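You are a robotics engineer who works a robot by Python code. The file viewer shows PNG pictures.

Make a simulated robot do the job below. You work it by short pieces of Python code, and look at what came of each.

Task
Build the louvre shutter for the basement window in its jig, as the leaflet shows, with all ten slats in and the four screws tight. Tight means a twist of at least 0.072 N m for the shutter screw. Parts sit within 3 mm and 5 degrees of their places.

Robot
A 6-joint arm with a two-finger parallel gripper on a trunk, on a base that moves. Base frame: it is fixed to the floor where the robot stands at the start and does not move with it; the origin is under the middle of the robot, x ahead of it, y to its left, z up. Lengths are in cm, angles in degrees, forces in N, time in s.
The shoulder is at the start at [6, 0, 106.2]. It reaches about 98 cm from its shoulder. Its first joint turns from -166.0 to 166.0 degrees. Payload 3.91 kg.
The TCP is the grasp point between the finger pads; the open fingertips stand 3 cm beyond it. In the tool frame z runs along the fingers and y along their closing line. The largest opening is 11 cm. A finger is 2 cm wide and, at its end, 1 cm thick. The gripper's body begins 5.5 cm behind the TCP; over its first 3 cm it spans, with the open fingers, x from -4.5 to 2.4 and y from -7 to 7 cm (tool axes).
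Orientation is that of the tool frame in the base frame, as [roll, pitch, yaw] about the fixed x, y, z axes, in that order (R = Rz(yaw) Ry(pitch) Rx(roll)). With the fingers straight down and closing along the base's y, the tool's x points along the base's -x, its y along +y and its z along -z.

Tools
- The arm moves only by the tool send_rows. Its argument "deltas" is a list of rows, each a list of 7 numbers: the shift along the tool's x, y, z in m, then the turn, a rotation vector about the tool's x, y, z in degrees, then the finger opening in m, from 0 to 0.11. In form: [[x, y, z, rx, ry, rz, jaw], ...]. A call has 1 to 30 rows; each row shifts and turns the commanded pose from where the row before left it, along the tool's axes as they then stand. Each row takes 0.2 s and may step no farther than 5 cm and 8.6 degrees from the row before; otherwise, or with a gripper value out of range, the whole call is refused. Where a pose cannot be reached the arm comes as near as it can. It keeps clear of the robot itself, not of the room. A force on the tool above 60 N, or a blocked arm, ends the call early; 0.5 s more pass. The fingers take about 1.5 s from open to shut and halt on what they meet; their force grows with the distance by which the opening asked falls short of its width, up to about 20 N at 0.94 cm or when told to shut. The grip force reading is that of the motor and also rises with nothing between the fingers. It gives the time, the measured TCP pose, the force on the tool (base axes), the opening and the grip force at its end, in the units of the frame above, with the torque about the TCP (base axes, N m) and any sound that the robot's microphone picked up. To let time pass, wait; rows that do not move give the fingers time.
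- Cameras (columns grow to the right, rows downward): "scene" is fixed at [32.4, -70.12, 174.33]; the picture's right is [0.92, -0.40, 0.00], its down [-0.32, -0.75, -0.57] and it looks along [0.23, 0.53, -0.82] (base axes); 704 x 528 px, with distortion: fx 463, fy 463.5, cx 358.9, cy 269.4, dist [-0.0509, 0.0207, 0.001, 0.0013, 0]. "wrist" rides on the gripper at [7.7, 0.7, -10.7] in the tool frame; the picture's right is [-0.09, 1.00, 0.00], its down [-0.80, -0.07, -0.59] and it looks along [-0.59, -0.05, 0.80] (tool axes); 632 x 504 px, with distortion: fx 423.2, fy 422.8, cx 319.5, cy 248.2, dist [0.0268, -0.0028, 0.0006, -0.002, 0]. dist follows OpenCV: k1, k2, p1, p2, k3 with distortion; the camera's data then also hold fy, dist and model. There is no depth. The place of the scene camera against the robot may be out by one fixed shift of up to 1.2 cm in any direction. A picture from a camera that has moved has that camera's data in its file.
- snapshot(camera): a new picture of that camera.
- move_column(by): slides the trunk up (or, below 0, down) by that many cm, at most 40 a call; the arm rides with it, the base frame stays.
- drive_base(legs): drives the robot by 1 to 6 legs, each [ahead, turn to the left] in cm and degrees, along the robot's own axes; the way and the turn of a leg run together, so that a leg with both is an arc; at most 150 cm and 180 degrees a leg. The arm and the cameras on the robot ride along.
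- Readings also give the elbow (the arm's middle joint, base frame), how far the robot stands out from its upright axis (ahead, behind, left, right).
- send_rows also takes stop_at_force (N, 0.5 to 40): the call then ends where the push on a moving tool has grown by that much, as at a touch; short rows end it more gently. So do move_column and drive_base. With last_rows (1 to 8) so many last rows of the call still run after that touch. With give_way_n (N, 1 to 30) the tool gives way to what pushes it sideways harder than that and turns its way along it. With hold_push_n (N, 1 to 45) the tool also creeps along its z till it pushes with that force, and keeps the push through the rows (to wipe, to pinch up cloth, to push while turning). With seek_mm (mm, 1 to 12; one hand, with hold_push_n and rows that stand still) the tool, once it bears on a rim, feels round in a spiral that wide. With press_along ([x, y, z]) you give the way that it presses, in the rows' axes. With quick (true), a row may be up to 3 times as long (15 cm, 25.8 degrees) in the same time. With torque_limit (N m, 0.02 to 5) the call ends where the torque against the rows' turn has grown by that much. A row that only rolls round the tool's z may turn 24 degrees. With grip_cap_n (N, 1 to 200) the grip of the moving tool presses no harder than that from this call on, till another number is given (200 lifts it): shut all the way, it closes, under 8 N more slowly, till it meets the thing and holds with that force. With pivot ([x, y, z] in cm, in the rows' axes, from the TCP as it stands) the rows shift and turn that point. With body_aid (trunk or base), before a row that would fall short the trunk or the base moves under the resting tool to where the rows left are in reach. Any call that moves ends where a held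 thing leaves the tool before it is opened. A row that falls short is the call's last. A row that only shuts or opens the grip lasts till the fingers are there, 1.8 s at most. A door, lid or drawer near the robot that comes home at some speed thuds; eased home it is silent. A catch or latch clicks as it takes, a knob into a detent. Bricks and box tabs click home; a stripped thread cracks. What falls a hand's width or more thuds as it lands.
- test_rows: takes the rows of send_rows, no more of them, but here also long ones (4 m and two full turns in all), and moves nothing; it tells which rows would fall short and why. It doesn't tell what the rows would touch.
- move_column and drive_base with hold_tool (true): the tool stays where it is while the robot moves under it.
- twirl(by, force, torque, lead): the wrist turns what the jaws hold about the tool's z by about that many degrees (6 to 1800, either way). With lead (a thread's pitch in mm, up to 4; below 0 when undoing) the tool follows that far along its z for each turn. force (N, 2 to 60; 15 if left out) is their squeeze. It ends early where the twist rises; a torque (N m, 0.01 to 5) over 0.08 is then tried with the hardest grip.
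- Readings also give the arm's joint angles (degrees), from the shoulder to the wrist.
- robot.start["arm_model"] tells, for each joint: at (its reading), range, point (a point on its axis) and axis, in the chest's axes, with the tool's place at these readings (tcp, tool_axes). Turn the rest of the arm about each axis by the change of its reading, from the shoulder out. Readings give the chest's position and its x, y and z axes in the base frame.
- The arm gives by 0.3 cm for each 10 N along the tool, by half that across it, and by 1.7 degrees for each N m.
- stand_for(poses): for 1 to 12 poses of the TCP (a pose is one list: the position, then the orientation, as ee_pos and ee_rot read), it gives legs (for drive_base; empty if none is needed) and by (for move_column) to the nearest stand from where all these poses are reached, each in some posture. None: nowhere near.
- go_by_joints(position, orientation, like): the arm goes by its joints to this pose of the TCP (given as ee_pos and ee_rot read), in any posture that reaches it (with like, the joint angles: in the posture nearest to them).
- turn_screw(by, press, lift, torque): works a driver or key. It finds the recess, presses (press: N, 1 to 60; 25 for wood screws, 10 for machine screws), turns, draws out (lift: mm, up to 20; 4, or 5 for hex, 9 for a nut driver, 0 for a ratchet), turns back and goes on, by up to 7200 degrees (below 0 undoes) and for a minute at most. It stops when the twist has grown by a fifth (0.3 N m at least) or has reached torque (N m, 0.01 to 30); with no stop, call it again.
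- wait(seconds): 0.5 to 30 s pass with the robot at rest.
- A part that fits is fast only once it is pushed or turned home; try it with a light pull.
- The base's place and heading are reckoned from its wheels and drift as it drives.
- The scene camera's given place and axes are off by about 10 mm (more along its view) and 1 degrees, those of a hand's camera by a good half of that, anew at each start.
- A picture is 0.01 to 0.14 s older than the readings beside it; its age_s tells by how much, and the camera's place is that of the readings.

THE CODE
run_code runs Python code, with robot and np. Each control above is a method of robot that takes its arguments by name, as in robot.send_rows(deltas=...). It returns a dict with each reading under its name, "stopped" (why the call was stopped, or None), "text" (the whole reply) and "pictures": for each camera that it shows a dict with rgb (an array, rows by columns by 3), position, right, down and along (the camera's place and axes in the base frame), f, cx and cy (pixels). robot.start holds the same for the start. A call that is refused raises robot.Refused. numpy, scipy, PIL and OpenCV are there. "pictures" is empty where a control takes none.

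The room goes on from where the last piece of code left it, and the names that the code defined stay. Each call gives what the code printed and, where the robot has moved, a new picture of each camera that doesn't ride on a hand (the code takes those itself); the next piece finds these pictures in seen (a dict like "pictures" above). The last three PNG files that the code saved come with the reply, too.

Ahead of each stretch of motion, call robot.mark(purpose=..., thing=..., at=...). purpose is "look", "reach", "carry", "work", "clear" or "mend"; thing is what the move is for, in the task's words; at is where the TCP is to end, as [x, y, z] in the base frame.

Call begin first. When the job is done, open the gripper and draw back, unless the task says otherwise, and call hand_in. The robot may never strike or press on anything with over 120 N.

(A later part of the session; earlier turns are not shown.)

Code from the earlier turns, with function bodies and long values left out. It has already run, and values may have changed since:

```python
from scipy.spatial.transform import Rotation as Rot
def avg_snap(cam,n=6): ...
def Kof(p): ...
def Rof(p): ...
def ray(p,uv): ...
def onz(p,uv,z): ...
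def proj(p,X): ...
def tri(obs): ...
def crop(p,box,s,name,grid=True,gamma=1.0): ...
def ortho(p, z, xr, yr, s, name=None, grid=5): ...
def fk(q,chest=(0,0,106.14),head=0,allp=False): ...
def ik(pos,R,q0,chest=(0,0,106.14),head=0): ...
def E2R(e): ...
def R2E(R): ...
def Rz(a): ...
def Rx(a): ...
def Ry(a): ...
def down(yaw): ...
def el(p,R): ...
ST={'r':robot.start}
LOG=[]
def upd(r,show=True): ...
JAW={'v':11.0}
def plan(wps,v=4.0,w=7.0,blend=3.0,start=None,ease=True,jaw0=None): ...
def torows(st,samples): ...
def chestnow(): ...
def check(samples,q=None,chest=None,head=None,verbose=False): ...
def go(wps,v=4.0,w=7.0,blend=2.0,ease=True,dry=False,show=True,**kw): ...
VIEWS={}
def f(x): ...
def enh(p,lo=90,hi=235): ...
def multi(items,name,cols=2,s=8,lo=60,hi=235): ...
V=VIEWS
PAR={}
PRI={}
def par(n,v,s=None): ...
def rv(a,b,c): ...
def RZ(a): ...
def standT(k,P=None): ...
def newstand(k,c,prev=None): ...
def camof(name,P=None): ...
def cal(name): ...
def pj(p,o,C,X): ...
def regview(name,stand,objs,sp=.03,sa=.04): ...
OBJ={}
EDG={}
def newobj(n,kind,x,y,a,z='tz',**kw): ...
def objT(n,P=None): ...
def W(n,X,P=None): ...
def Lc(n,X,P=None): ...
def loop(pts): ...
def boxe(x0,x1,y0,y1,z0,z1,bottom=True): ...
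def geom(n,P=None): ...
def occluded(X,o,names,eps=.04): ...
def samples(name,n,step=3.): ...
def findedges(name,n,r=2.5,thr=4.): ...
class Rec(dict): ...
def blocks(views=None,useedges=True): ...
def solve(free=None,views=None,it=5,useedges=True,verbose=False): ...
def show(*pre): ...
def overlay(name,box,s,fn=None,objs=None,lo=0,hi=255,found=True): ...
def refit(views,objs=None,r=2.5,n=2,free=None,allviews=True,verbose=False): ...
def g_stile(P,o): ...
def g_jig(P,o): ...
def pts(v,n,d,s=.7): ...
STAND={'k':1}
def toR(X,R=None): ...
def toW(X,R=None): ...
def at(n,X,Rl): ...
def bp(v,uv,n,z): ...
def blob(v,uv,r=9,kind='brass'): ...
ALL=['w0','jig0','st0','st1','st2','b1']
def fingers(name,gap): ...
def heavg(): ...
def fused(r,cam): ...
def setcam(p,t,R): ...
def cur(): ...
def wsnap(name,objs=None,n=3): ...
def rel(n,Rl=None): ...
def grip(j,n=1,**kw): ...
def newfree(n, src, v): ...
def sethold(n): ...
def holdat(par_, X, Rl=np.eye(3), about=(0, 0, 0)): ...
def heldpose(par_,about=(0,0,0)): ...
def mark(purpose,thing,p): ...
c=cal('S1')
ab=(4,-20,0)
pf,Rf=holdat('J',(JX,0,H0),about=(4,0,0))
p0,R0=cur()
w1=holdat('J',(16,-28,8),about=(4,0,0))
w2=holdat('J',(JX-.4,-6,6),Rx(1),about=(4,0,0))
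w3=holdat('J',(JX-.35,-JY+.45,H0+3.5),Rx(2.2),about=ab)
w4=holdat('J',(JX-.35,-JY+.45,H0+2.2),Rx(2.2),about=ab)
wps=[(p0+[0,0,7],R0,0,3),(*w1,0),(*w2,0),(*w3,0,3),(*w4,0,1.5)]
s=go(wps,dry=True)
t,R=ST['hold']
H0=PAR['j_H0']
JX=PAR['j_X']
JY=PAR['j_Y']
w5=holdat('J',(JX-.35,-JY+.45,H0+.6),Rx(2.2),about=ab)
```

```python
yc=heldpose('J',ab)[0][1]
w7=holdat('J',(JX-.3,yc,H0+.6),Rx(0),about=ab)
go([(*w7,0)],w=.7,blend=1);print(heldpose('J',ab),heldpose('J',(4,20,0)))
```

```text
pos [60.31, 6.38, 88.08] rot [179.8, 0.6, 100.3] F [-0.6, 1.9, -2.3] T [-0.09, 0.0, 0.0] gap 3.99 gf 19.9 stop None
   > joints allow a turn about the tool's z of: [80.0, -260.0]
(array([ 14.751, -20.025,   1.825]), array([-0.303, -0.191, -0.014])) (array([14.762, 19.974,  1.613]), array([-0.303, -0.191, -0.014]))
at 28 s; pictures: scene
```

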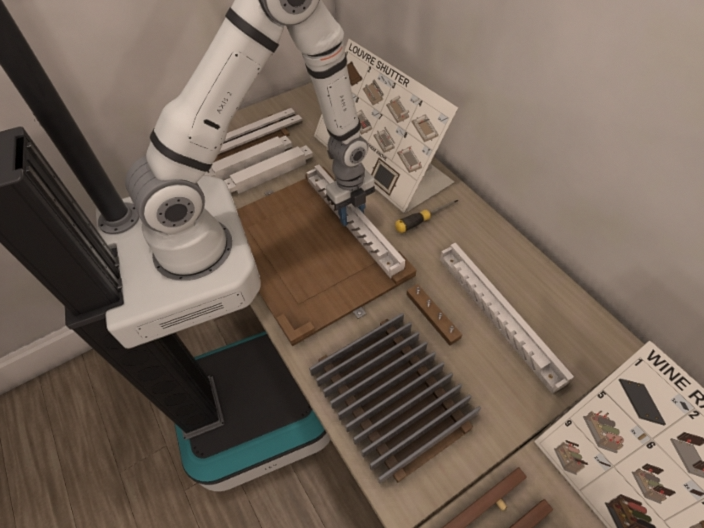

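```python
HIST=[]
ST['cmd']=cur()
def go(wps,v=4.0,w=7.0,blend=2.0,ease=True,dry=False,show=True,gain=.35,frommeas=False,**kw):
    st0=cur() if frommeas or ST.get('cmd') is None else ST['cmd']
    st,s=plan(wps,v,w,blend,ease=ease,start=st0)
    rows=torows(st,s)
    if dry:
        check(s); print(robot.test_rows(deltas=rows[:30])['text']); return s
    q_before=ST['r']['joint angles']
    for i in range(0,len(rows),30):
        r=robot.send_rows(deltas=rows[i:i+30],**kw)
        JAW['v']=s[min(i+29,len(s)-1)][2]
        if r['stopped']: break
    upd(r,False);ST['target']=s[-1];m=cur();P,R,_=s[-1]
    dp=m[0]-P;dr=Rot.from_matrix(m[1]@R.T).as_rotvec()
    HIST.append(dict(start=st0,s=s,meas=m,q0=q_before,r=LOG[-1],kw=kw))
    if r['stopped'] or any(k in kw for k in('hold_push_n','give_way_n','seek_mm')):
        ST['cmd']=m
        if r['stopped'] and np.degrees(np.linalg.norm(Rot.from_matrix(R@st0[1].T).as_rotvec()))<.3: ST['cmd']=(m[0],Rot.from_rotvec(dr*gain).as_matrix()@R)
    else: ST['cmd']=(P+gain*dp,Rot.from_rotvec(dr*gain).as_matrix()@R)
    if show:
        mf=[l for l in r['text'].split('\n') if l.startswith('mean force')]
        print('t',r['t'],'pos',m[0],'err',dp,np.degrees(dr),'F',r['contact_force'],'T',r['wrist_torque'],'gap',r['finger_gap'],r['finger_force'],'STOP '+r['stopped'][:60] if r['stopped'] else '',*mf)
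        known=('t:','ee_pos','ee_rot','contact_force','wrist_torque','finger_gap','finger_force','joint angles','elbow','trunk travel','robot x','stands out','chest','joints allow','mean force','stopped in row')
        for l in r['text'].split('\n'):
            if not l.startswith(known): print('   >',l)
    return r
ST['cmd']=holdat('J',(JX-.3,yc-.04,H0+.68),Rx(-.15),about=ab)
w8=holdat('J',(JX+.25,0,H0+.55),Rx(0),about=(4,0,0))
go([(*w8,0,.12)],ease=False,stop_at_force=3);print(heldpose('J',ab),heldpose('J',(4,20,0)))
x=heldpose('J',(4,0,0))[0]
w9=holdat('J',(x[0]-.02,x[1],H0-.4),Rx(0),about=(4,0,0))
go([(*w9,0,.2)],ease=False,stop_at_force=5);print(heldpose('J',ab),heldpose('J',(4,20,0)))
```

```text
t 29.1 pos [60.272  6.423 88.037] err [-0.553 -0.073  0.102] [-0.132 -0.227 -0.03 ] F [-0.6, 1.0, -1.6] T [-0.09, 0.02, -0.03] gap 3.99 19.9 STOP stopped in row 1: the force on the tool changed by as much a
(array([ 14.74 , -19.986,   1.726]), array([-0.171, -0.2  , -0.03 ])) (array([14.761, 20.014,  1.606]), array([-0.171, -0.2  , -0.03 ]))
t 30.3 pos [60.258  6.347 87.868] err [-0.011 -0.062  0.883] [-0.122 -0.272 -0.235] F [0.4, 1.3, -2.1] T [0.14, 0.05, 0.04] gap 3.99 20.0 STOP stopped in row 3: the force on the tool changed by as much a
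(array([ 14.645, -20.065,   1.557]), array([-0.169, -0.246, -0.235])) (array([14.809, 19.935,  1.44 ]), array([-0.169, -0.246, -0.235]))
at 30 s; pictures: scene
```

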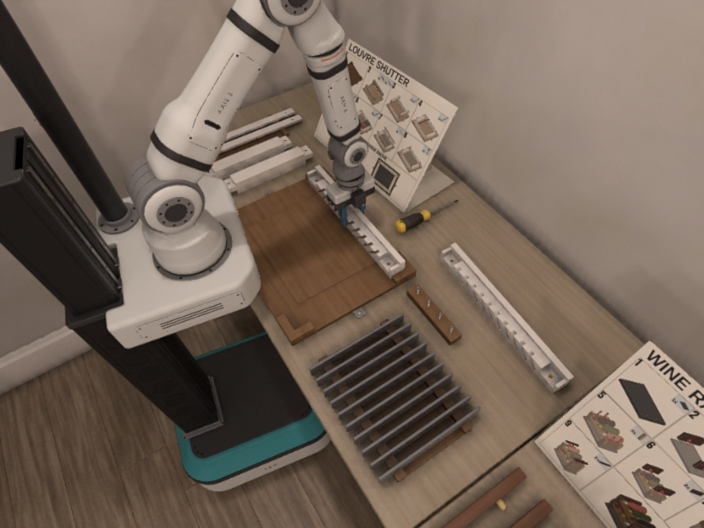

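```python
wsnap('b5',['J']);overlay('b5',(0,0,632,330),2,'a.png')
crop(np.dstack([V['b5']['rgb'][...,1],V['b3']['rgb'][...,1],V['b3']['rgb'][...,1]]),(200,0,420,310),3,'b.png')
S=avg_snap('scene',10);multi([(S,(370,235,430,295)),(S,(290,145,350,205))],'c.png',s=12,lo=20,hi=220)
print(ST['r']['text'])
```

```text
t: 30.3
ee_pos: [60.25, 6.38, 87.84]
ee_rot: [179.6, 0.4, 100.0]
contact_force: [0.4, 1.3, -2.1]
wrist_torque: [0.14, 0.05, 0.04]
finger_gap: 3.99
finger_force: 20.0
joint angles: [-9.8, 40.0, 0.0, 130.3, -2.6, 9.4, 92.2]
elbow: [50.15, 5.07, 144.32]
joints allow a turn about the tool's z of: [80.0, -270.0]
trunk travel left (down, up): [-58.5, 2.5]
robot x, y, heading: [16.18, -0.29, -0.3]
stands out: [50.1, 26.0, 26.3, 26.3]
chest position: [16.13, -0.14, 116.04]
chest axes: [[1.0, -0.0006, -0.0003], [0.0006, 1.0, -0.0001], [0.0003, 0.0001, 1.0]]
stopped in row 3: the force on the tool changed by as much as was asked; the commanded pose now lies on the row's line, as far along as the tool got
at 30 s; pictures: a.png, b.png, c.png
```

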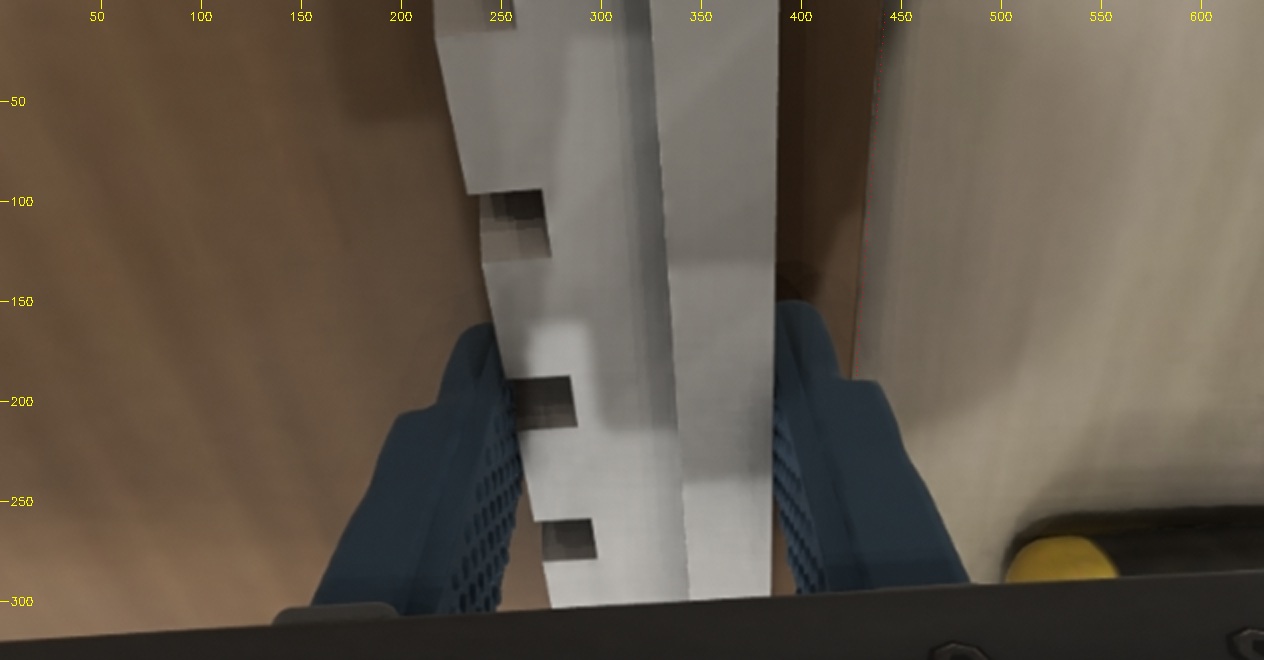

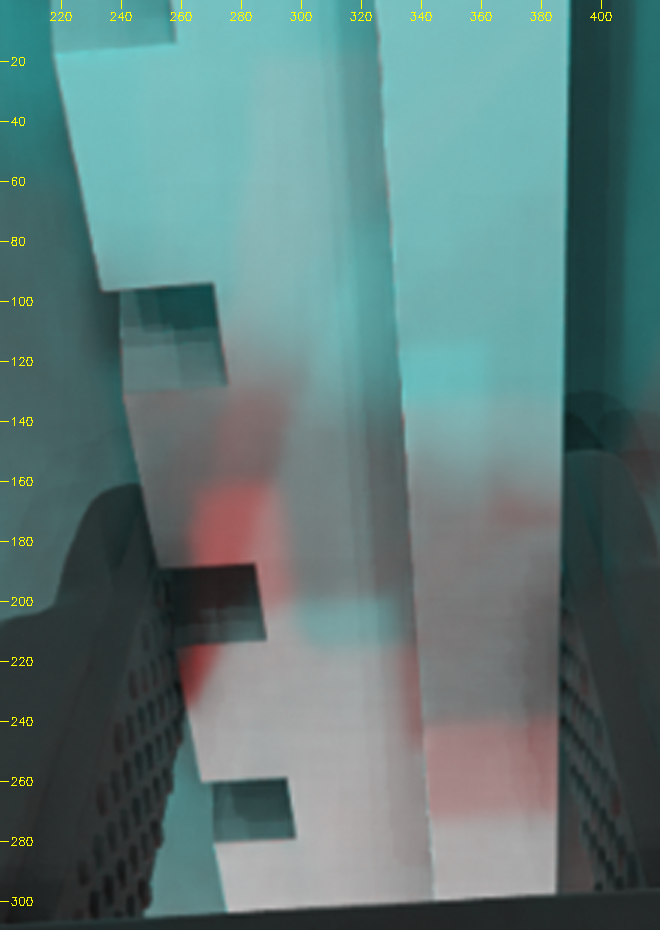

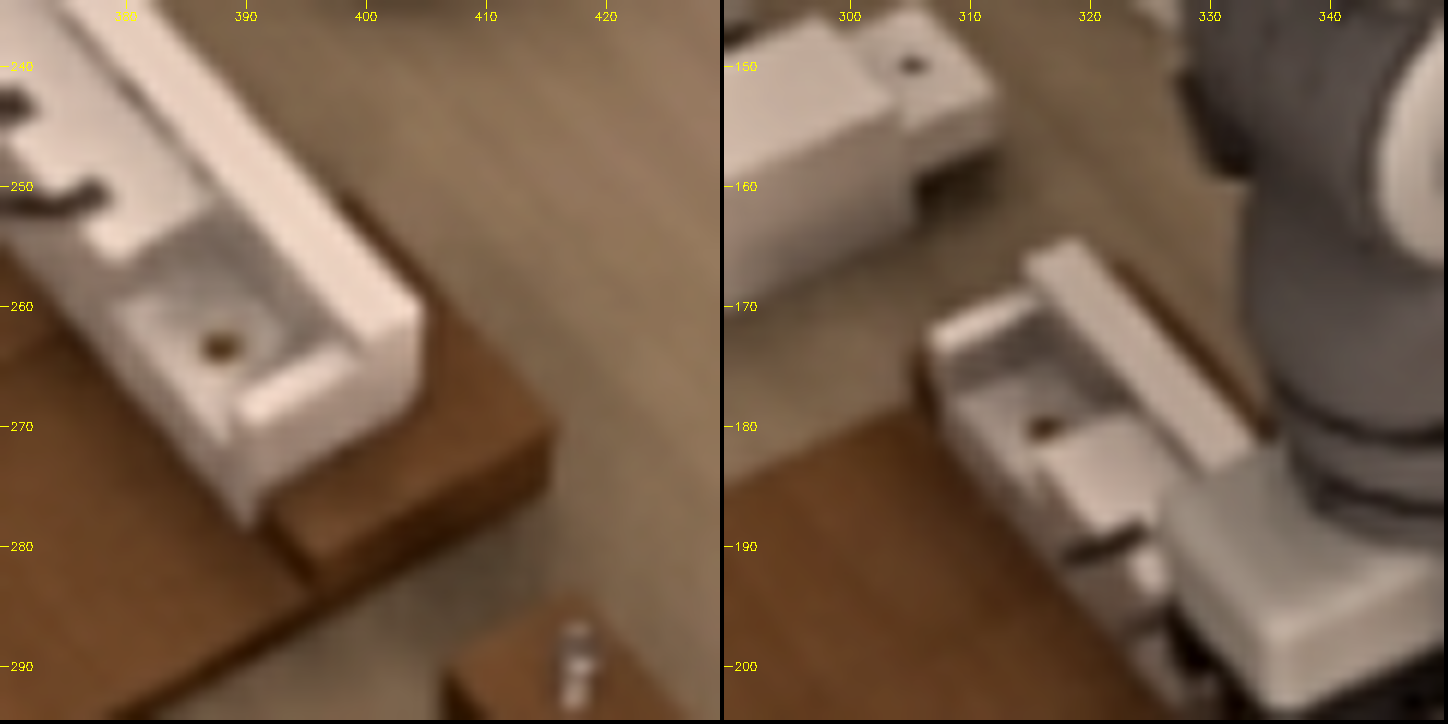

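```python
x=heldpose('J',(4,0,0))[0]
p0,R0=ST['cmd'];RJ=toR((0,0,0),objT('J')[0])[1]
go([(p0+RJ@[.55,.05,.06],R0,0,.1)],ease=False,stop_at_force=8);print(heldpose('J',ab),heldpose('J',(4,20,0)))
```

```text
t 31.7 pos [60.598  6.492 87.849] err [-0.193 -0.003 -0.078] [-0.623  0.499 -0.078] F [-5.6, -1.6, -1.5] T [-0.03, 0.2, -0.03] gap 3.98 19.7 
(array([ 14.977, -20.009,   1.657]), array([-0.583,  0.516, -0.159])) (array([15.086, 19.989,  1.249]), array([-0.583,  0.516, -0.159]))
at 32 s; pictures: scene
```

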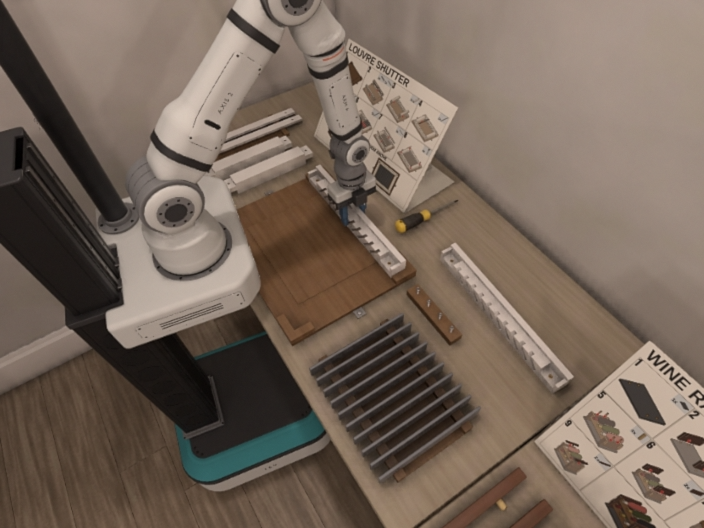

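```python
p0,R0=ST['cmd']
go([(p0+RJ@[-.07,0,-.75],RJ@Rx(.2)@RJ.T@R0,0,.15)],ease=False,stop_at_force=10);print(heldpose('J',ab),heldpose('J',(4,20,0)))
```

```text
t 33.6 pos [60.558  6.533 87.52 ] err [-0.096  0.052  0.369] [-0.621  0.396 -0.053] F [-3.9, 0.1, -1.7] T [0.0, 0.06, 0.03] gap 3.98 19.7 STOP stopped in row 6: the force on the tool changed by as much a
(array([ 14.937, -19.962,   1.323]), array([-0.582,  0.625, -0.162])) (array([15.048, 20.036,  0.916]), array([-0.582,  0.625, -0.162]))
at 34 s; pictures: scene
```

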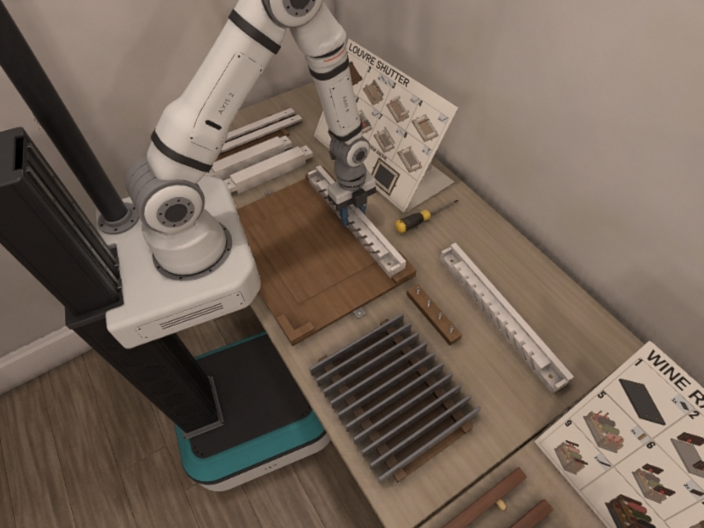

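```python
p0,R0=cur()
p1,R1=at('J',(15,-5,19),down(-90))
mark('clear','far stile',p1)
grip(6.2)
ST['cmd']=cur()
go([(p0+[0,0,6],R0,6.2,3),(p1,R1,6.2)])
newobj('B1','stile',11.03,0,0,z='j_H0',m=1,parent='J')
wsnap('b6',['J','B1','A0']);overlay('b6',(0,0,632,330),2,'a.png')
```

```text
pos [60.77, 6.67, 87.38] rot [179.8, 0.6, 100.1] F [0.2, -0.1, -0.6] T [-0.05, 0.02, 0.02] gap 6.18 gf 0.0 stop None
   > mean force: [-0.97, -0.34, -0.56]
   > joints allow a turn about the tool's z of: [80.0, -260.0]
t 36.1 pos [ 63.429   1.758 101.265] err [ 0.032 -0.222  0.004] [-0.198 -0.017  0.407] F [-0.7, 0.6, -0.4] T [0.0, 0.01, 0.03] gap 6.18 0.0
at 36 s; pictures: scene, a.png
```

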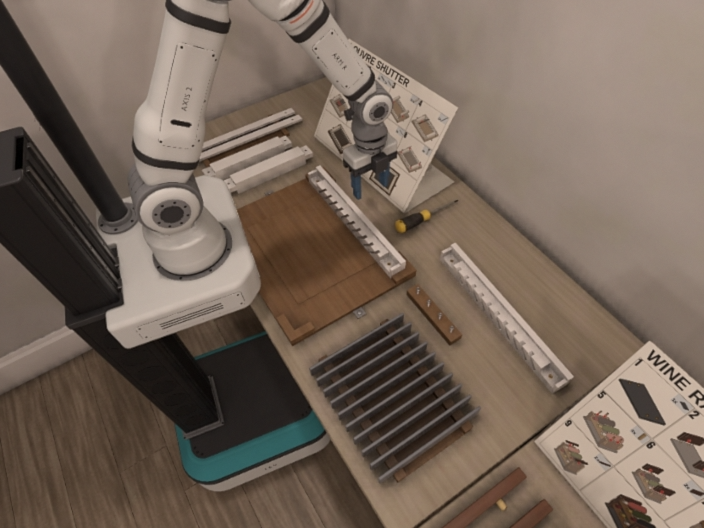

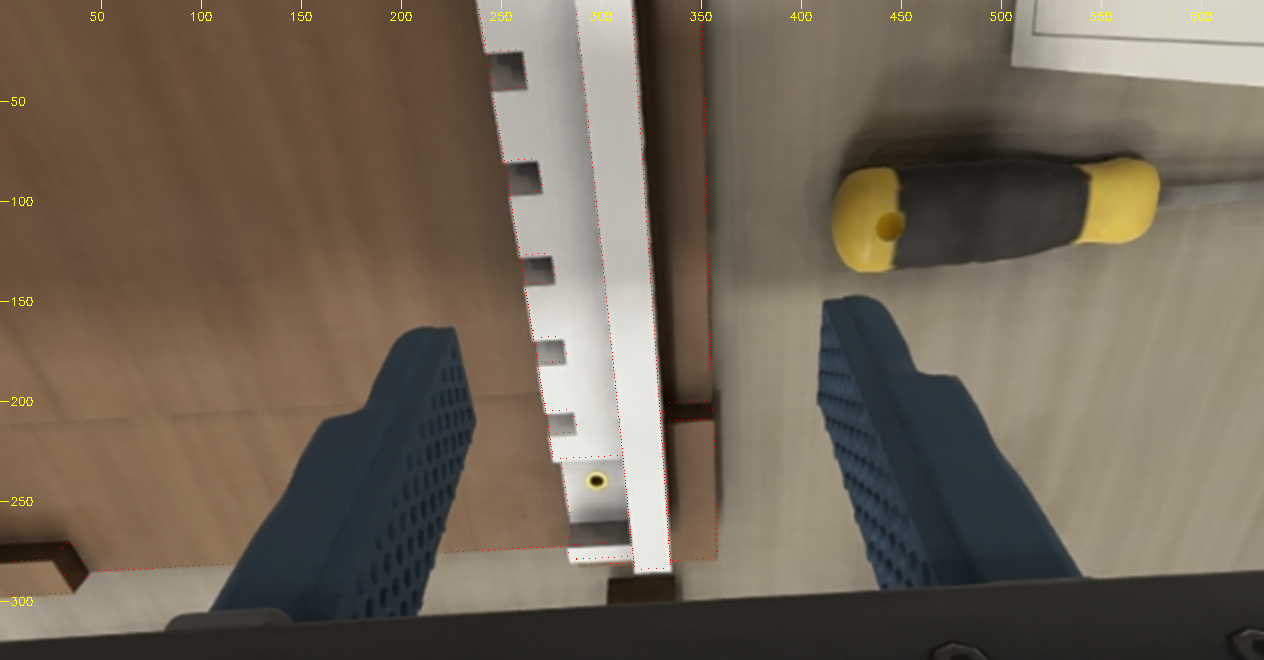

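```python
par('B1_z',0,.3);OBJ['B1']['z']=lambda P:P['j_H0']+P['B1_z']
ALL+=['b6']
refit(['b6'],r=4,n=2,free=['b6','B1'],allviews=False);refit(ALL,n=2,verbose=True);show('he','k1','tz','s','q','j','J','A0','B1','b6')
overlay('b6',(220,160,380,310),8,'a.png')
def wpose(n,X,Rl):
    R,t=objT(n);return W(n,X),R@Rl
cands={'near stile':wpose('J',(-13,0,5),down(90)),'rail L':wpose('J',(0,17,5),down(0)),'rail R':wpose('J',(0,-17,5),down(0)),
 'slat0':wpose('J',(0,10,6),Rx(45)@down(0)),'slat9':wpose('J',(0,-15,6),Rx(45)@down(0)),'rack0':((50,-25,88),down(10)),'rack9':((53,-51,88),down(10)),
 'rail pick':((45,33,86),down(10)),'cover':((43,50,86),down(10)),'screw':((66,-30,88),down(10)),'hole nl':wpose('J',(-12.3,17.2,9),down(0)),'hole nr':wpose('J',(-12.3,-17.2,9),down(0)),'drv':((73,0,86),down(-80))}
for cz in (106,100,94):
  print(cz)
  for k,(p,R) in cands.items():
    q,e=ik(np.array(p,float),R,[0,30,0,110,0,40,0],(0,0,cz),0);print('  ',k,q.round(),round(e,2))
```

```text
E w0 J n91 0.27; E jig0 J n324 0.32; E st0 A0 n561 0.78; E st0 B0 n188 0.52; E st0 J n41 0.43; E st1 A0 n544 0.40; E st1 B0 n300 0.42; E st2 B0 n545 0.29; E b1 A0 n213 0.29; E b1 B0 n462 0.22; E b2 B0 n270 0.35; E b2 A0 n7 0.20; E b3 B0h n221 0.37; E b4 J n54 0.28; E b6 J n245 0.84; E b6 B1 n466 0.32; P st2 B0 n28 0.31; P st1 A0 n30 0.59; P st0 A0 n20 0.49; P st0 B0 n2 0.17; P st1 B0 n2 0.17; P S1 B0 n4 0.18; P S1 A0 n4 0.36; P w0 J n14 0.34; P jig0 J n28 0.41; P S1 J n14 0.36; P b1 B0 n14 0.22
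he_x=0.006(0.04) he_y=0.520(0.28) he_z=0.429(0.37) he_a=-0.169(0.03) he_b=0.030(0.04) he_c=-0.463(0.05)
k1_x=-0.178(0.06) k1_y=0.126(0.07) k1_a=-0.031(0.03) k1_z=0.019(0.03)
tz=82.281(0.47)
s_L=19.952(0.02) s_W=3.992(0.01) s_R=2.585(0.00) s_H1=3.298(0.07) s_H2=4.095(0.07) s_E=0.770(0.01) s_P=15.118(0.02) s_F=1.683(0.07) s_Ix=1.332(0.01) s_Iy=17.174(0.02)
q_y0=11.572(0.01) q_p=2.792(0.00) q_w=0.927(0.00) q_d=0.995(0.00) q_t=45.607(0.14)
j_X=15.040(0.02) j_Y=20.031(0.02) j_T=1.931(0.01) j_Lx=4.040(0.02) j_Ly=5.017(0.01) j_H0=1.059(0.08) j_H1=2.407(0.08) j_px=10.901(0.04) j_py=13.934(0.04) j_ph=1.275(0.10)
J_x=47.551(0.05) J_y=4.277(0.05) J_a=10.313(0.06)
A0_x=78.260(0.05) A0_y=-32.025(0.06) A0_a=6.696(0.06)
B1_x=11.098(0.02) B1_y=0.037(0.02) B1_a=-0.065(0.05) B1_z=0.166(0.08)
b6_x=0.006(0.03) b6_y=0.020(0.04) b6_z=-0.010(0.04) b6_a=-0.020(0.04) b6_b=-0.041(0.03) b6_c=-0.020(0.03)
106
   near stile [ -4.  19.   0. 147.  -0.  15. -96.] 0.31
   rail L [-29.  30.   0. 122.  -0.  28.  18.] 0.0
   rail R [ 16.  32.   0. 118.  -0.  30. -26.] 0.0
   slat0 [  0.  36.   0. 125.  63.  51. -65.] 0.0
   slat9 [ 28.  44.   0. 105.  37.  68. -64.] 0.0
   rack0 [ 30.  35.   0. 110.  -0.  35. -40.] 0.0
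   rack9 [ 47.  57.   0.  64.  -0.  59. -57.] 0.0
   rail pick [-40.  38.   0. 109.  -0.  33.  30.] 0.0
   cover [-53.  49.   0.  84.  -0.  46.  43.] 0.0
   screw [ 27.  54.   0.  71.  -0.  55. -37.] 0.0
   hole nl [-36.  14.   0. 141.  -0.  25.  25.] 0.0
   hole nr [ 25.  17.   0. 136.  -0.  27. -35.] 0.0
   drv [ 0. 55.  0. 71. -0. 53. 80.] 0.0
100
   near stile [ -4.   7.   0. 146.  -0.  27. -96.] 0.0
   rail L [-29.  23.   0. 121.  -0.  36.  18.] 0.0
   rail R [ 16.  25.   0. 117.  -0.  38. -26.] 0.0
   slat0 [  0.  27.   0. 125.  57.  56. -56.] 0.0
   slat9 [ 28.  37.   0. 105.  35.  73. -60.] 0.0
   rack0 [ 30.  29.   0. 108.  -0.  43. -40.] 0.0
   rack9 [ 47.  53.   0.  62.  -0.  65. -57.] 0.0
   rail pick [-40.  32.   0. 108.  -0.  41.  30.] 0.0
   cover [-53.  44.   0.  83.  -0.  52.  43.] 0.0
   screw [ 27.  50.   0.  69.  -0.  61. -37.] 0.0
   hole nl [-36.   6.   0. 138.  -0.  36.  25.] 0.0
   hole nr [ 25.   9.   0. 133.  -0.  37. -35.] 0.0
   drv [ 0. 51.  0. 70. -0. 59. 80.] 0.0
94
   near stile [ -4.  -2.   0. 143.  -0.  39. -96.] 0.0
   rail L [-29.  17.   0. 118.  -0.  45.  18.] 0.0
   rail R [ 16.  19.   0. 114.  -0.  47. -26.] 0.0
   slat0 [  0.  20.   0. 123.  53.  61. -48.] 0.0
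   slat9 [ 28.  31.   0. 103.  34.  79. -55.] 0.0
   rack0 [ 30.  24.   0. 106.  -0.  51. -40.] 0.0
   rack9 [ 47.  50.   0.  59.  -0.  71. -57.] 0.0
   rail pick [-40.  26.   0. 106.  -0.  48.  30.] 0.0
   cover [-53.  40.   0.  81.  -0.  59.  43.] 0.0
   screw [ 27.  46.   0.  66.  -0.  68. -37.] 0.0
   hole nl [-36.  -1.   0. 134.  -0.  47.  25.] 0.0
   hole nr [ 25.   3.   0. 129.  -0.  48. -35.] 0.0
   drv [ 0. 47.  0. 68. -0. 65. 80.] 0.0
at 36 s; pictures: a.png
```

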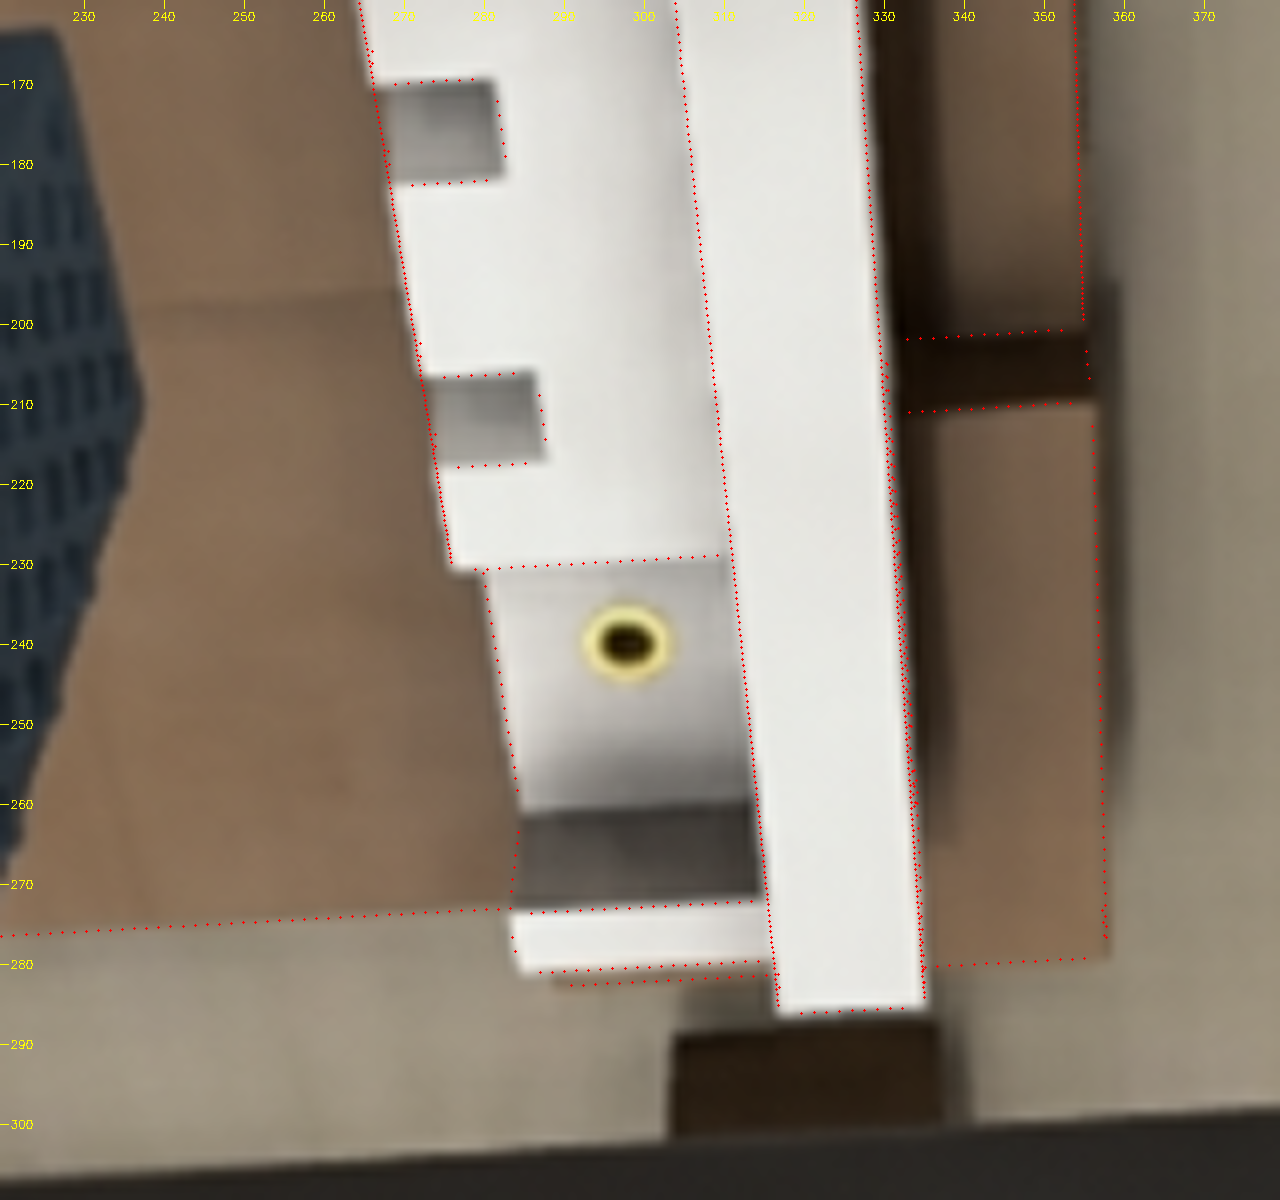

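```python
PRI['j_H0']=(1.18,.04);PRI['B1_z']=(0,.01)
solve(it=3);show('he','tz','s','j','B1')
p,R=at('A0',(2,0,4.0),down(-90));mark('reach','near stile',p)
go([(p+[0,0,8],R,6.2),(p,R,6.2,2.5)])
print(rel('A0',down(-90)))
wsnap('a1',['A0']);ALL.append('a1');refit(['a1'],r=5,n=2,free=['a1'],allviews=False);refit(['a1'],n=1);show('a1','A0')
overlay('a1',(0,0,632,330),2,'a.png')
```

```text
he_x=0.010(0.04) he_y=0.521(0.28) he_z=0.423(0.37) he_a=-0.168(0.03) he_b=0.022(0.04) he_c=-0.457(0.05)
tz=82.154(0.46)
s_L=19.965(0.02) s_W=3.994(0.01) s_R=2.587(0.00) s_H1=3.417(0.04) s_H2=4.214(0.04) s_E=0.771(0.01) s_P=15.127(0.02) s_F=1.800(0.04) s_Ix=1.332(0.01) s_Iy=17.185(0.02)
j_X=15.034(0.02) j_Y=20.026(0.02) j_T=1.930(0.01) j_Lx=4.040(0.02) j_Ly=5.017(0.01) j_H0=1.191(0.03) j_H1=2.537(0.03) j_px=10.898(0.04) j_py=13.930(0.04) j_ph=1.407(0.07)
B1_x=11.089(0.02) B1_y=0.024(0.02) B1_a=-0.069(0.05) B1_z=0.003(0.01)
t 39.5 pos [ 80.575 -31.773  86.054] err [ 0.137  0.11  -0.085] [ 0.204 -0.097  0.297] F [0.1, 0.2, -0.1] T [-0.01, 0.0, 0.02] gap 6.18 0.2 
(array([2.149, 0.094, 3.915]), array([ 0.191, -0.12 ,  0.297]))
a1_x=0.048(0.03) a1_y=-0.004(0.03) a1_z=-0.012(0.02) a1_a=0.006(0.04) a1_b=-0.011(0.04) a1_c=0.024(0.03)
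A0_x=78.238(0.05) A0_y=-32.023(0.05) A0_a=6.662(0.06)
at 40 s; pictures: scene, a.png
```

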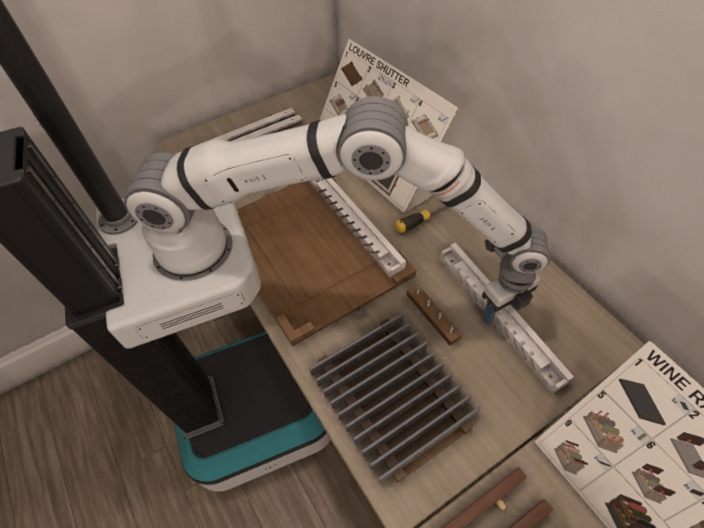

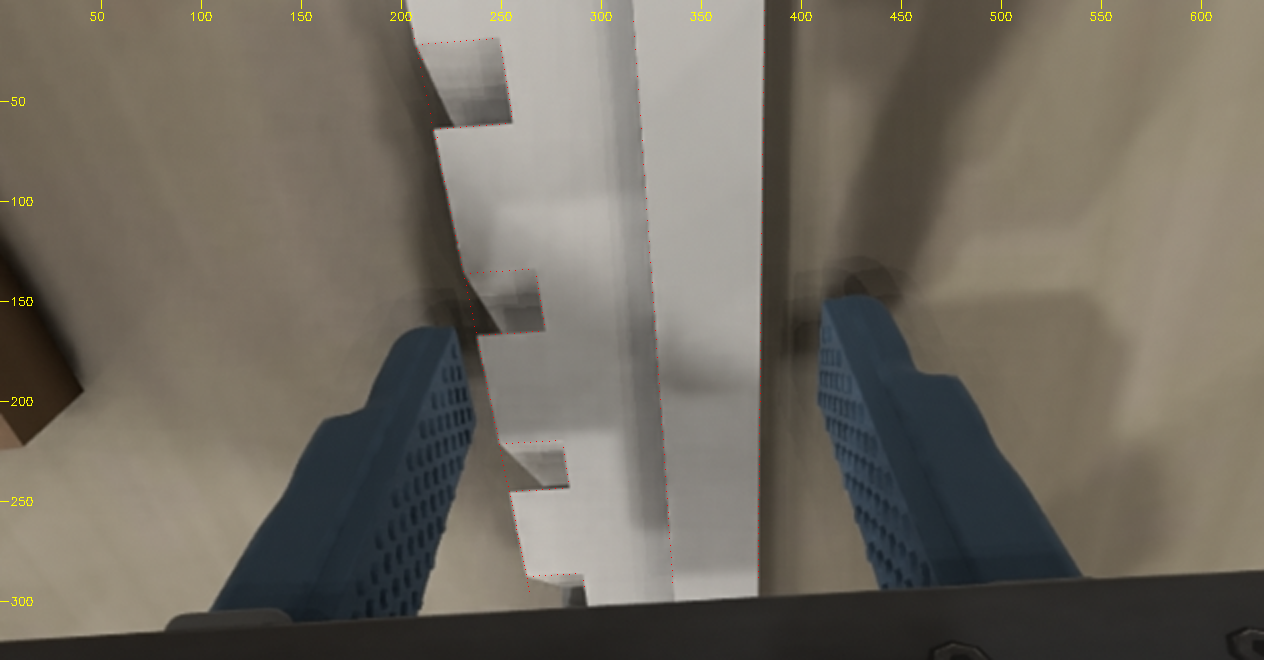

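```python
grip(0)
wsnap('a2',['A0']);newfree('A0h','A0','a2')
refit(['a2'],r=7,n=2,free=['A0h','a2'],allviews=False);refit(['a2'],n=2,free=['A0h','a2'],allviews=False,verbose=True)
print(rel('A0h',down(-90)));sethold('A0h')
pf,Rf=holdat('J',(-PAR['j_X'],0,PAR['j_H0']),Rz(180),about=(4,0,0));mark('carry','near stile',pf)
p0,R0=ST['cmd'];go([(p0+[0,0,12],R0,0,3)])
r=upd(robot.drive_base(legs=[[-19,0]]));print(r['chest position'],r['robot x, y, heading'])
r=upd(robot.move_column(by=-20,hold_tool=True));print(r['chest position'],r['joint angles'])
newstand(2,r['chest position']);STAND['k']=2;ST['cmd']=cur()
wsnap('a3',['J','B1']);overlay('a3',(0,0,632,330),2,'a.png')
```

```text
pos [80.53, -31.75, 85.98] rot [180.0, -0.2, 97.1] F [0.6, -1.0, 0.9] T [-0.06, 0.04, -0.04] gap 3.98 gf 20.1 stop None
   > mean force: [-0.35, 0.18, 0.33]
   > joints allow a turn about the tool's z of: [110.0, -220.0]
E a2 A0h n209 0.55
(array([1.98 , 0.123, 3.849]), array([ 0.159, -0.029,  0.267]))
t 42.1 pos [ 80.553 -31.964  97.891] err [ 0.068 -0.119 -0.219] [ 0.143 -0.008  0.198] F [0.3, -0.3, -2.7] T [-0.04, 0.04, 0.02] gap 3.98 20.1 
pos [61.34, -31.79, 97.86] rot [179.9, -0.2, 97.1] F [-0.9, -0.5, -1.8] T [-0.05, -0.03, -0.03] gap 3.98 gf 20.1 stop None
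[-3.13, -0.07, 116.0] [-3.04, -0.0, 0.1]
pos [61.38, -31.89, 97.97] rot [179.9, -0.2, 97.1] F [-0.3, -0.1, -2.9] T [0.02, 0.0, -0.01] gap 3.98 gf 20.0 stop None
[-3.02, -0.05, 95.86] [28.6, 42.2, 0.0, 60.7, 0.2, 77.1, 54.3]
at 47 s; pictures: scene, a.png
```

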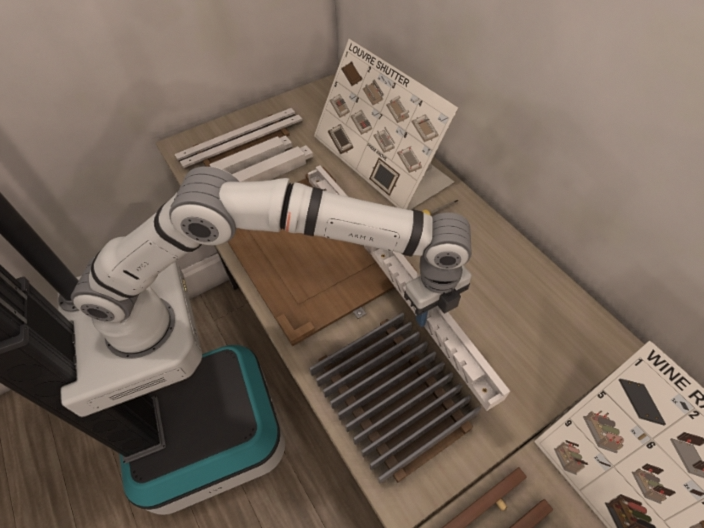

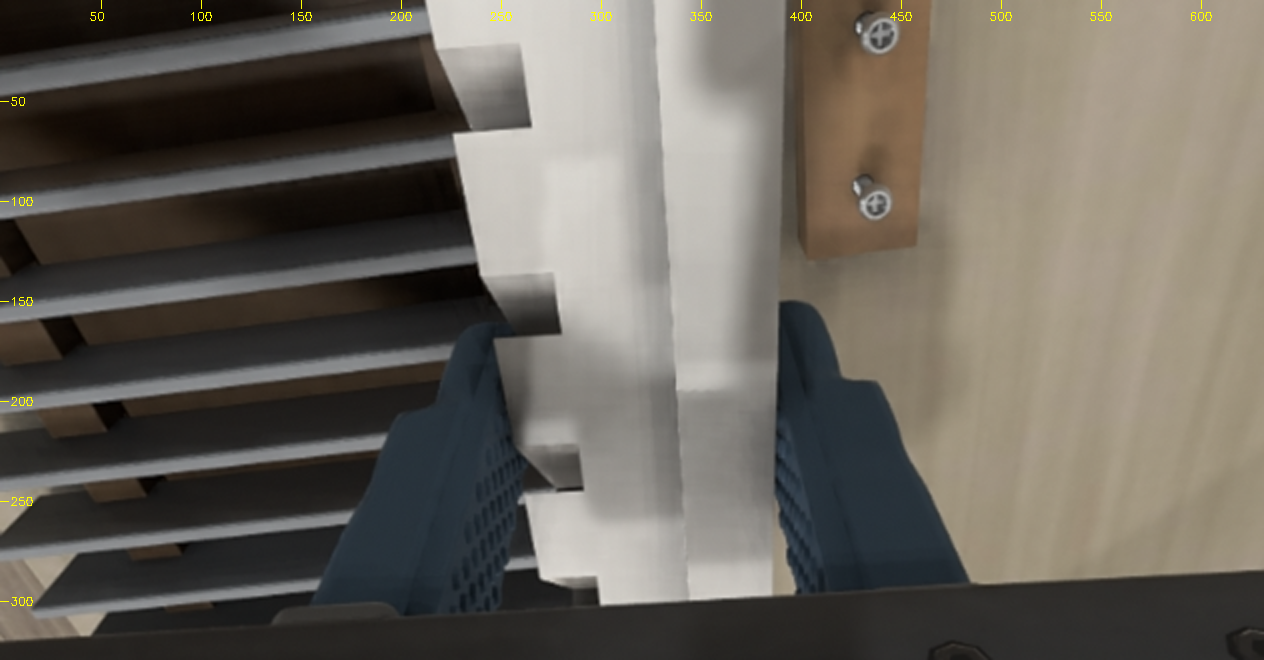

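```python
def objT(n,P=None):
    P=P or PAR;o=OBJ[n]
    if 'T0' in o:
        R0,t0=o['T0'];R=R0@rv(P[n+'_rx'],P[n+'_ry'],P[n+'_a']);piv=o.get('piv',np.zeros(3))
        return R,t0+R0@(np.array([P[n+'_x'],P[n+'_y'],P[n+'_z']])+piv)-R@piv
    z=o['z'];z=P[z] if isinstance(z,str) else z(P)
    R=RZ(P[n+'_a']);t=np.array([P[n+'_x'],P[n+'_y'],z])
    if o.get('parent'):
        Rp,tp=objT(o['parent'],P);return Rp@R,Rp@t+tp
    return R,t
def heldobj(n,kind,v,sig=(.1,.2,.1,1,.5,.3),**kw):
    t,R=VIEWS[v]['tcp'];t,R=toW(t,R);th,Rh=ST['hold'];Ro=R@Rh.T
    OBJ[n]=dict(kind=kind,T0=(Ro,t-Ro@th),piv=th.copy(),**kw)
    for c,s in zip(('x','y','z','rx','ry','a'),sig): par(n+'_'+c,0,s)
    VIEWS[v]['objs']=VIEWS[v]['objs']+[n]
def fithold(n,v,r=5):
    for rr in (r,r,2.5,2.5):
        findedges(v,n,rr);solve(free=[n],views=[v],it=3)
    show(n);EDG.pop((v,n));OBJ[n]['nofit']=True
heldobj('Ah','stile','a3',m=-1);fithold('Ah','a3');sethold('Ah');print(rel('Ah',down(-90)))
p0,R0=ST['cmd'];p1,R1=holdat('J',(-7,-22,11.5),Rz(180),about=(4,0,0))
pm=(p0+p1)/2;Rm=Rz(90)@R0
wps=[(pm,Rm,0),(p1,R1,0)]
go(wps,w=7.8,dry=True)
go(wps,w=7.8)
wsnap('a4',['J','B1']);heldobj('Ah4','stile','a4',m=-1);OBJ['Ah4']['nofit']=True;overlay('a4',(0,0,632,330),2,'a.png')
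```

```text
Ah_x=0.000(0.00) Ah_y=-0.004(0.00) Ah_z=-0.043(0.01) Ah_rx=-0.123(0.10) Ah_ry=0.257(0.26) Ah_a=-0.001(0.03)
(array([1.98 , 0.126, 3.892]), array([ 0.281, -0.286,  0.268]))
rows 26 ik worst 0.00 qmin [  23.   14.    0.   61.   -0.   59. -123.] qmax [ 29.  42.   0. 106.   0.  77.  52.] maxstep [0. 1. 0. 3. 0. 1. 7.]
every row is in reach
t 52.9 pos [ 46.481 -18.348  97.48 ] err [-0.119  0.023 -0.07 ] [ 0.034  0.107 -0.224] F [0.5, -0.2, -2.1] T [0.01, 0.01, 0.01] gap 3.98 19.7
at 53 s; pictures: scene, a.png
```

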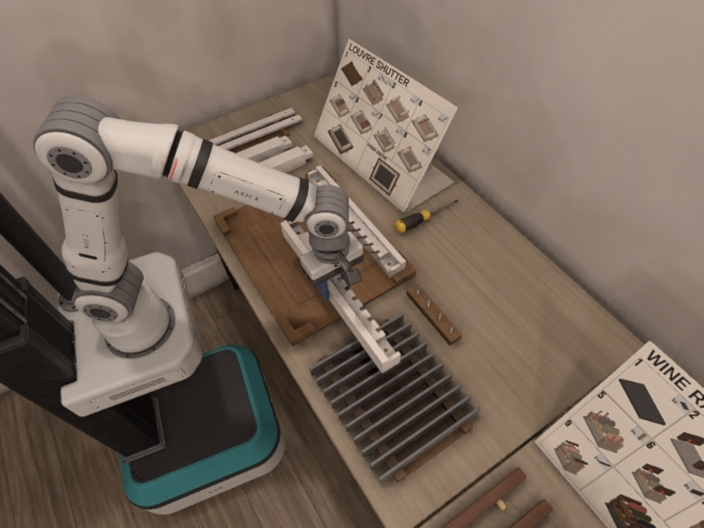

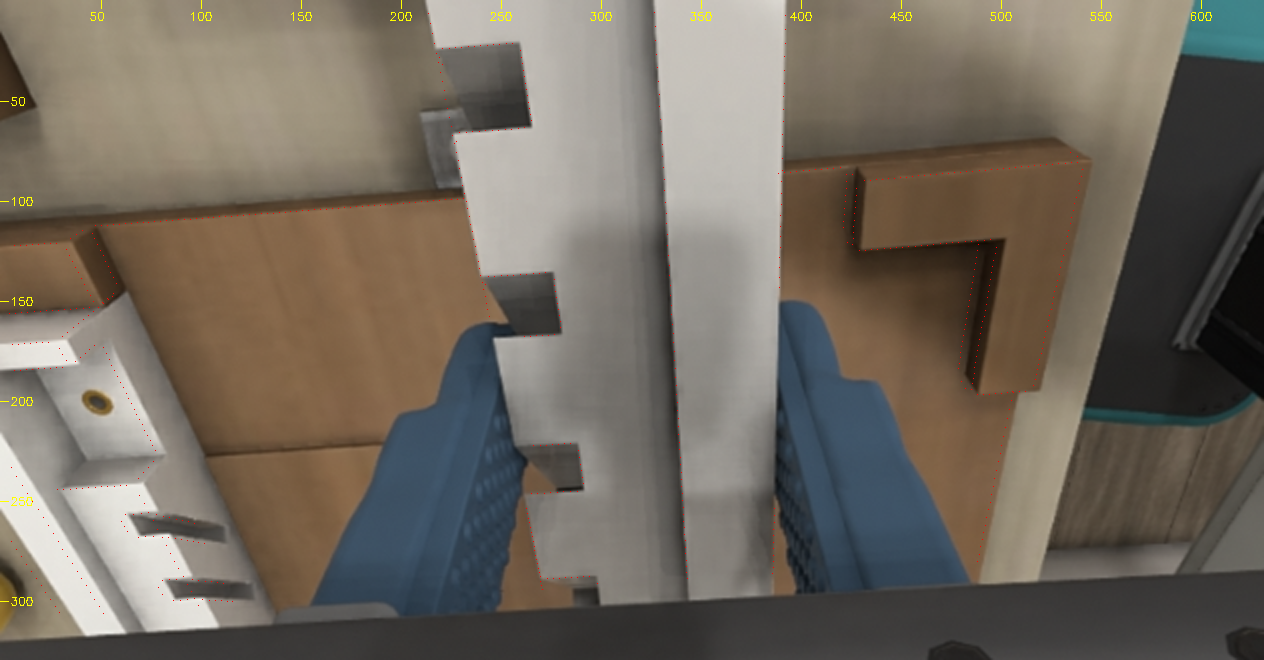

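```python
ALL.append('a4')
refit(['a4'],r=6,n=2,free=['k2'],allviews=False);refit(['a4'],r=3,n=1,free=['k2','a4'],allviews=False)
pts('a4','B1',{'(s_Ix,-s_Iy,s_F)':blob('a4',(47,200),11)},.3)
refit(ALL,n=2);show('he','k1','k2','tz','s','q','j','J','B1','a4')
overlay('a4',(0,80,200,320),5,'a.png');overlay('a4',(380,50,580,260),5,'b.png')
```

```text
he_x=0.025(0.04) he_y=0.504(0.28) he_z=0.411(0.37) he_a=-0.174(0.03) he_b=0.009(0.03) he_c=-0.433(0.04)
k1_x=-0.199(0.06) k1_y=0.068(0.07) k1_a=0.004(0.03) k1_z=0.001(0.03)
k2_x=0.250(0.08) k2_y=0.094(0.09) k2_a=-0.055(0.05) k2_z=0.007(0.04)
tz=82.178(0.46)
s_L=19.976(0.02) s_W=3.995(0.00) s_R=2.590(0.00) s_H1=3.365(0.01) s_H2=4.160(0.02) s_E=0.769(0.00) s_P=15.138(0.01) s_F=1.756(0.02) s_Ix=1.328(0.01) s_Iy=17.186(0.02)
q_y0=11.589(0.01) q_p=2.796(0.00) q_w=0.929(0.00) q_d=0.996(0.00) q_t=45.541(0.12)
j_X=15.011(0.01) j_Y=20.016(0.02) j_T=1.938(0.00) j_Lx=4.028(0.01) j_Ly=5.028(0.01) j_H0=1.179(0.03) j_H1=2.536(0.03) j_px=10.890(0.04) j_py=13.923(0.04) j_ph=1.403(0.07)
J_x=47.547(0.05) J_y=4.285(0.05) J_a=10.277(0.05)
B1_x=11.056(0.02) B1_y=0.021(0.02) B1_a=-0.059(0.04) B1_z=0.002(0.01)
a4_x=0.001(0.04) a4_y=0.001(0.04) a4_z=0.006(0.04) a4_a=0.021(0.03) a4_b=0.013(0.04) a4_c=-0.001(0.04)
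at 53 s; pictures: a.png, b.png
```

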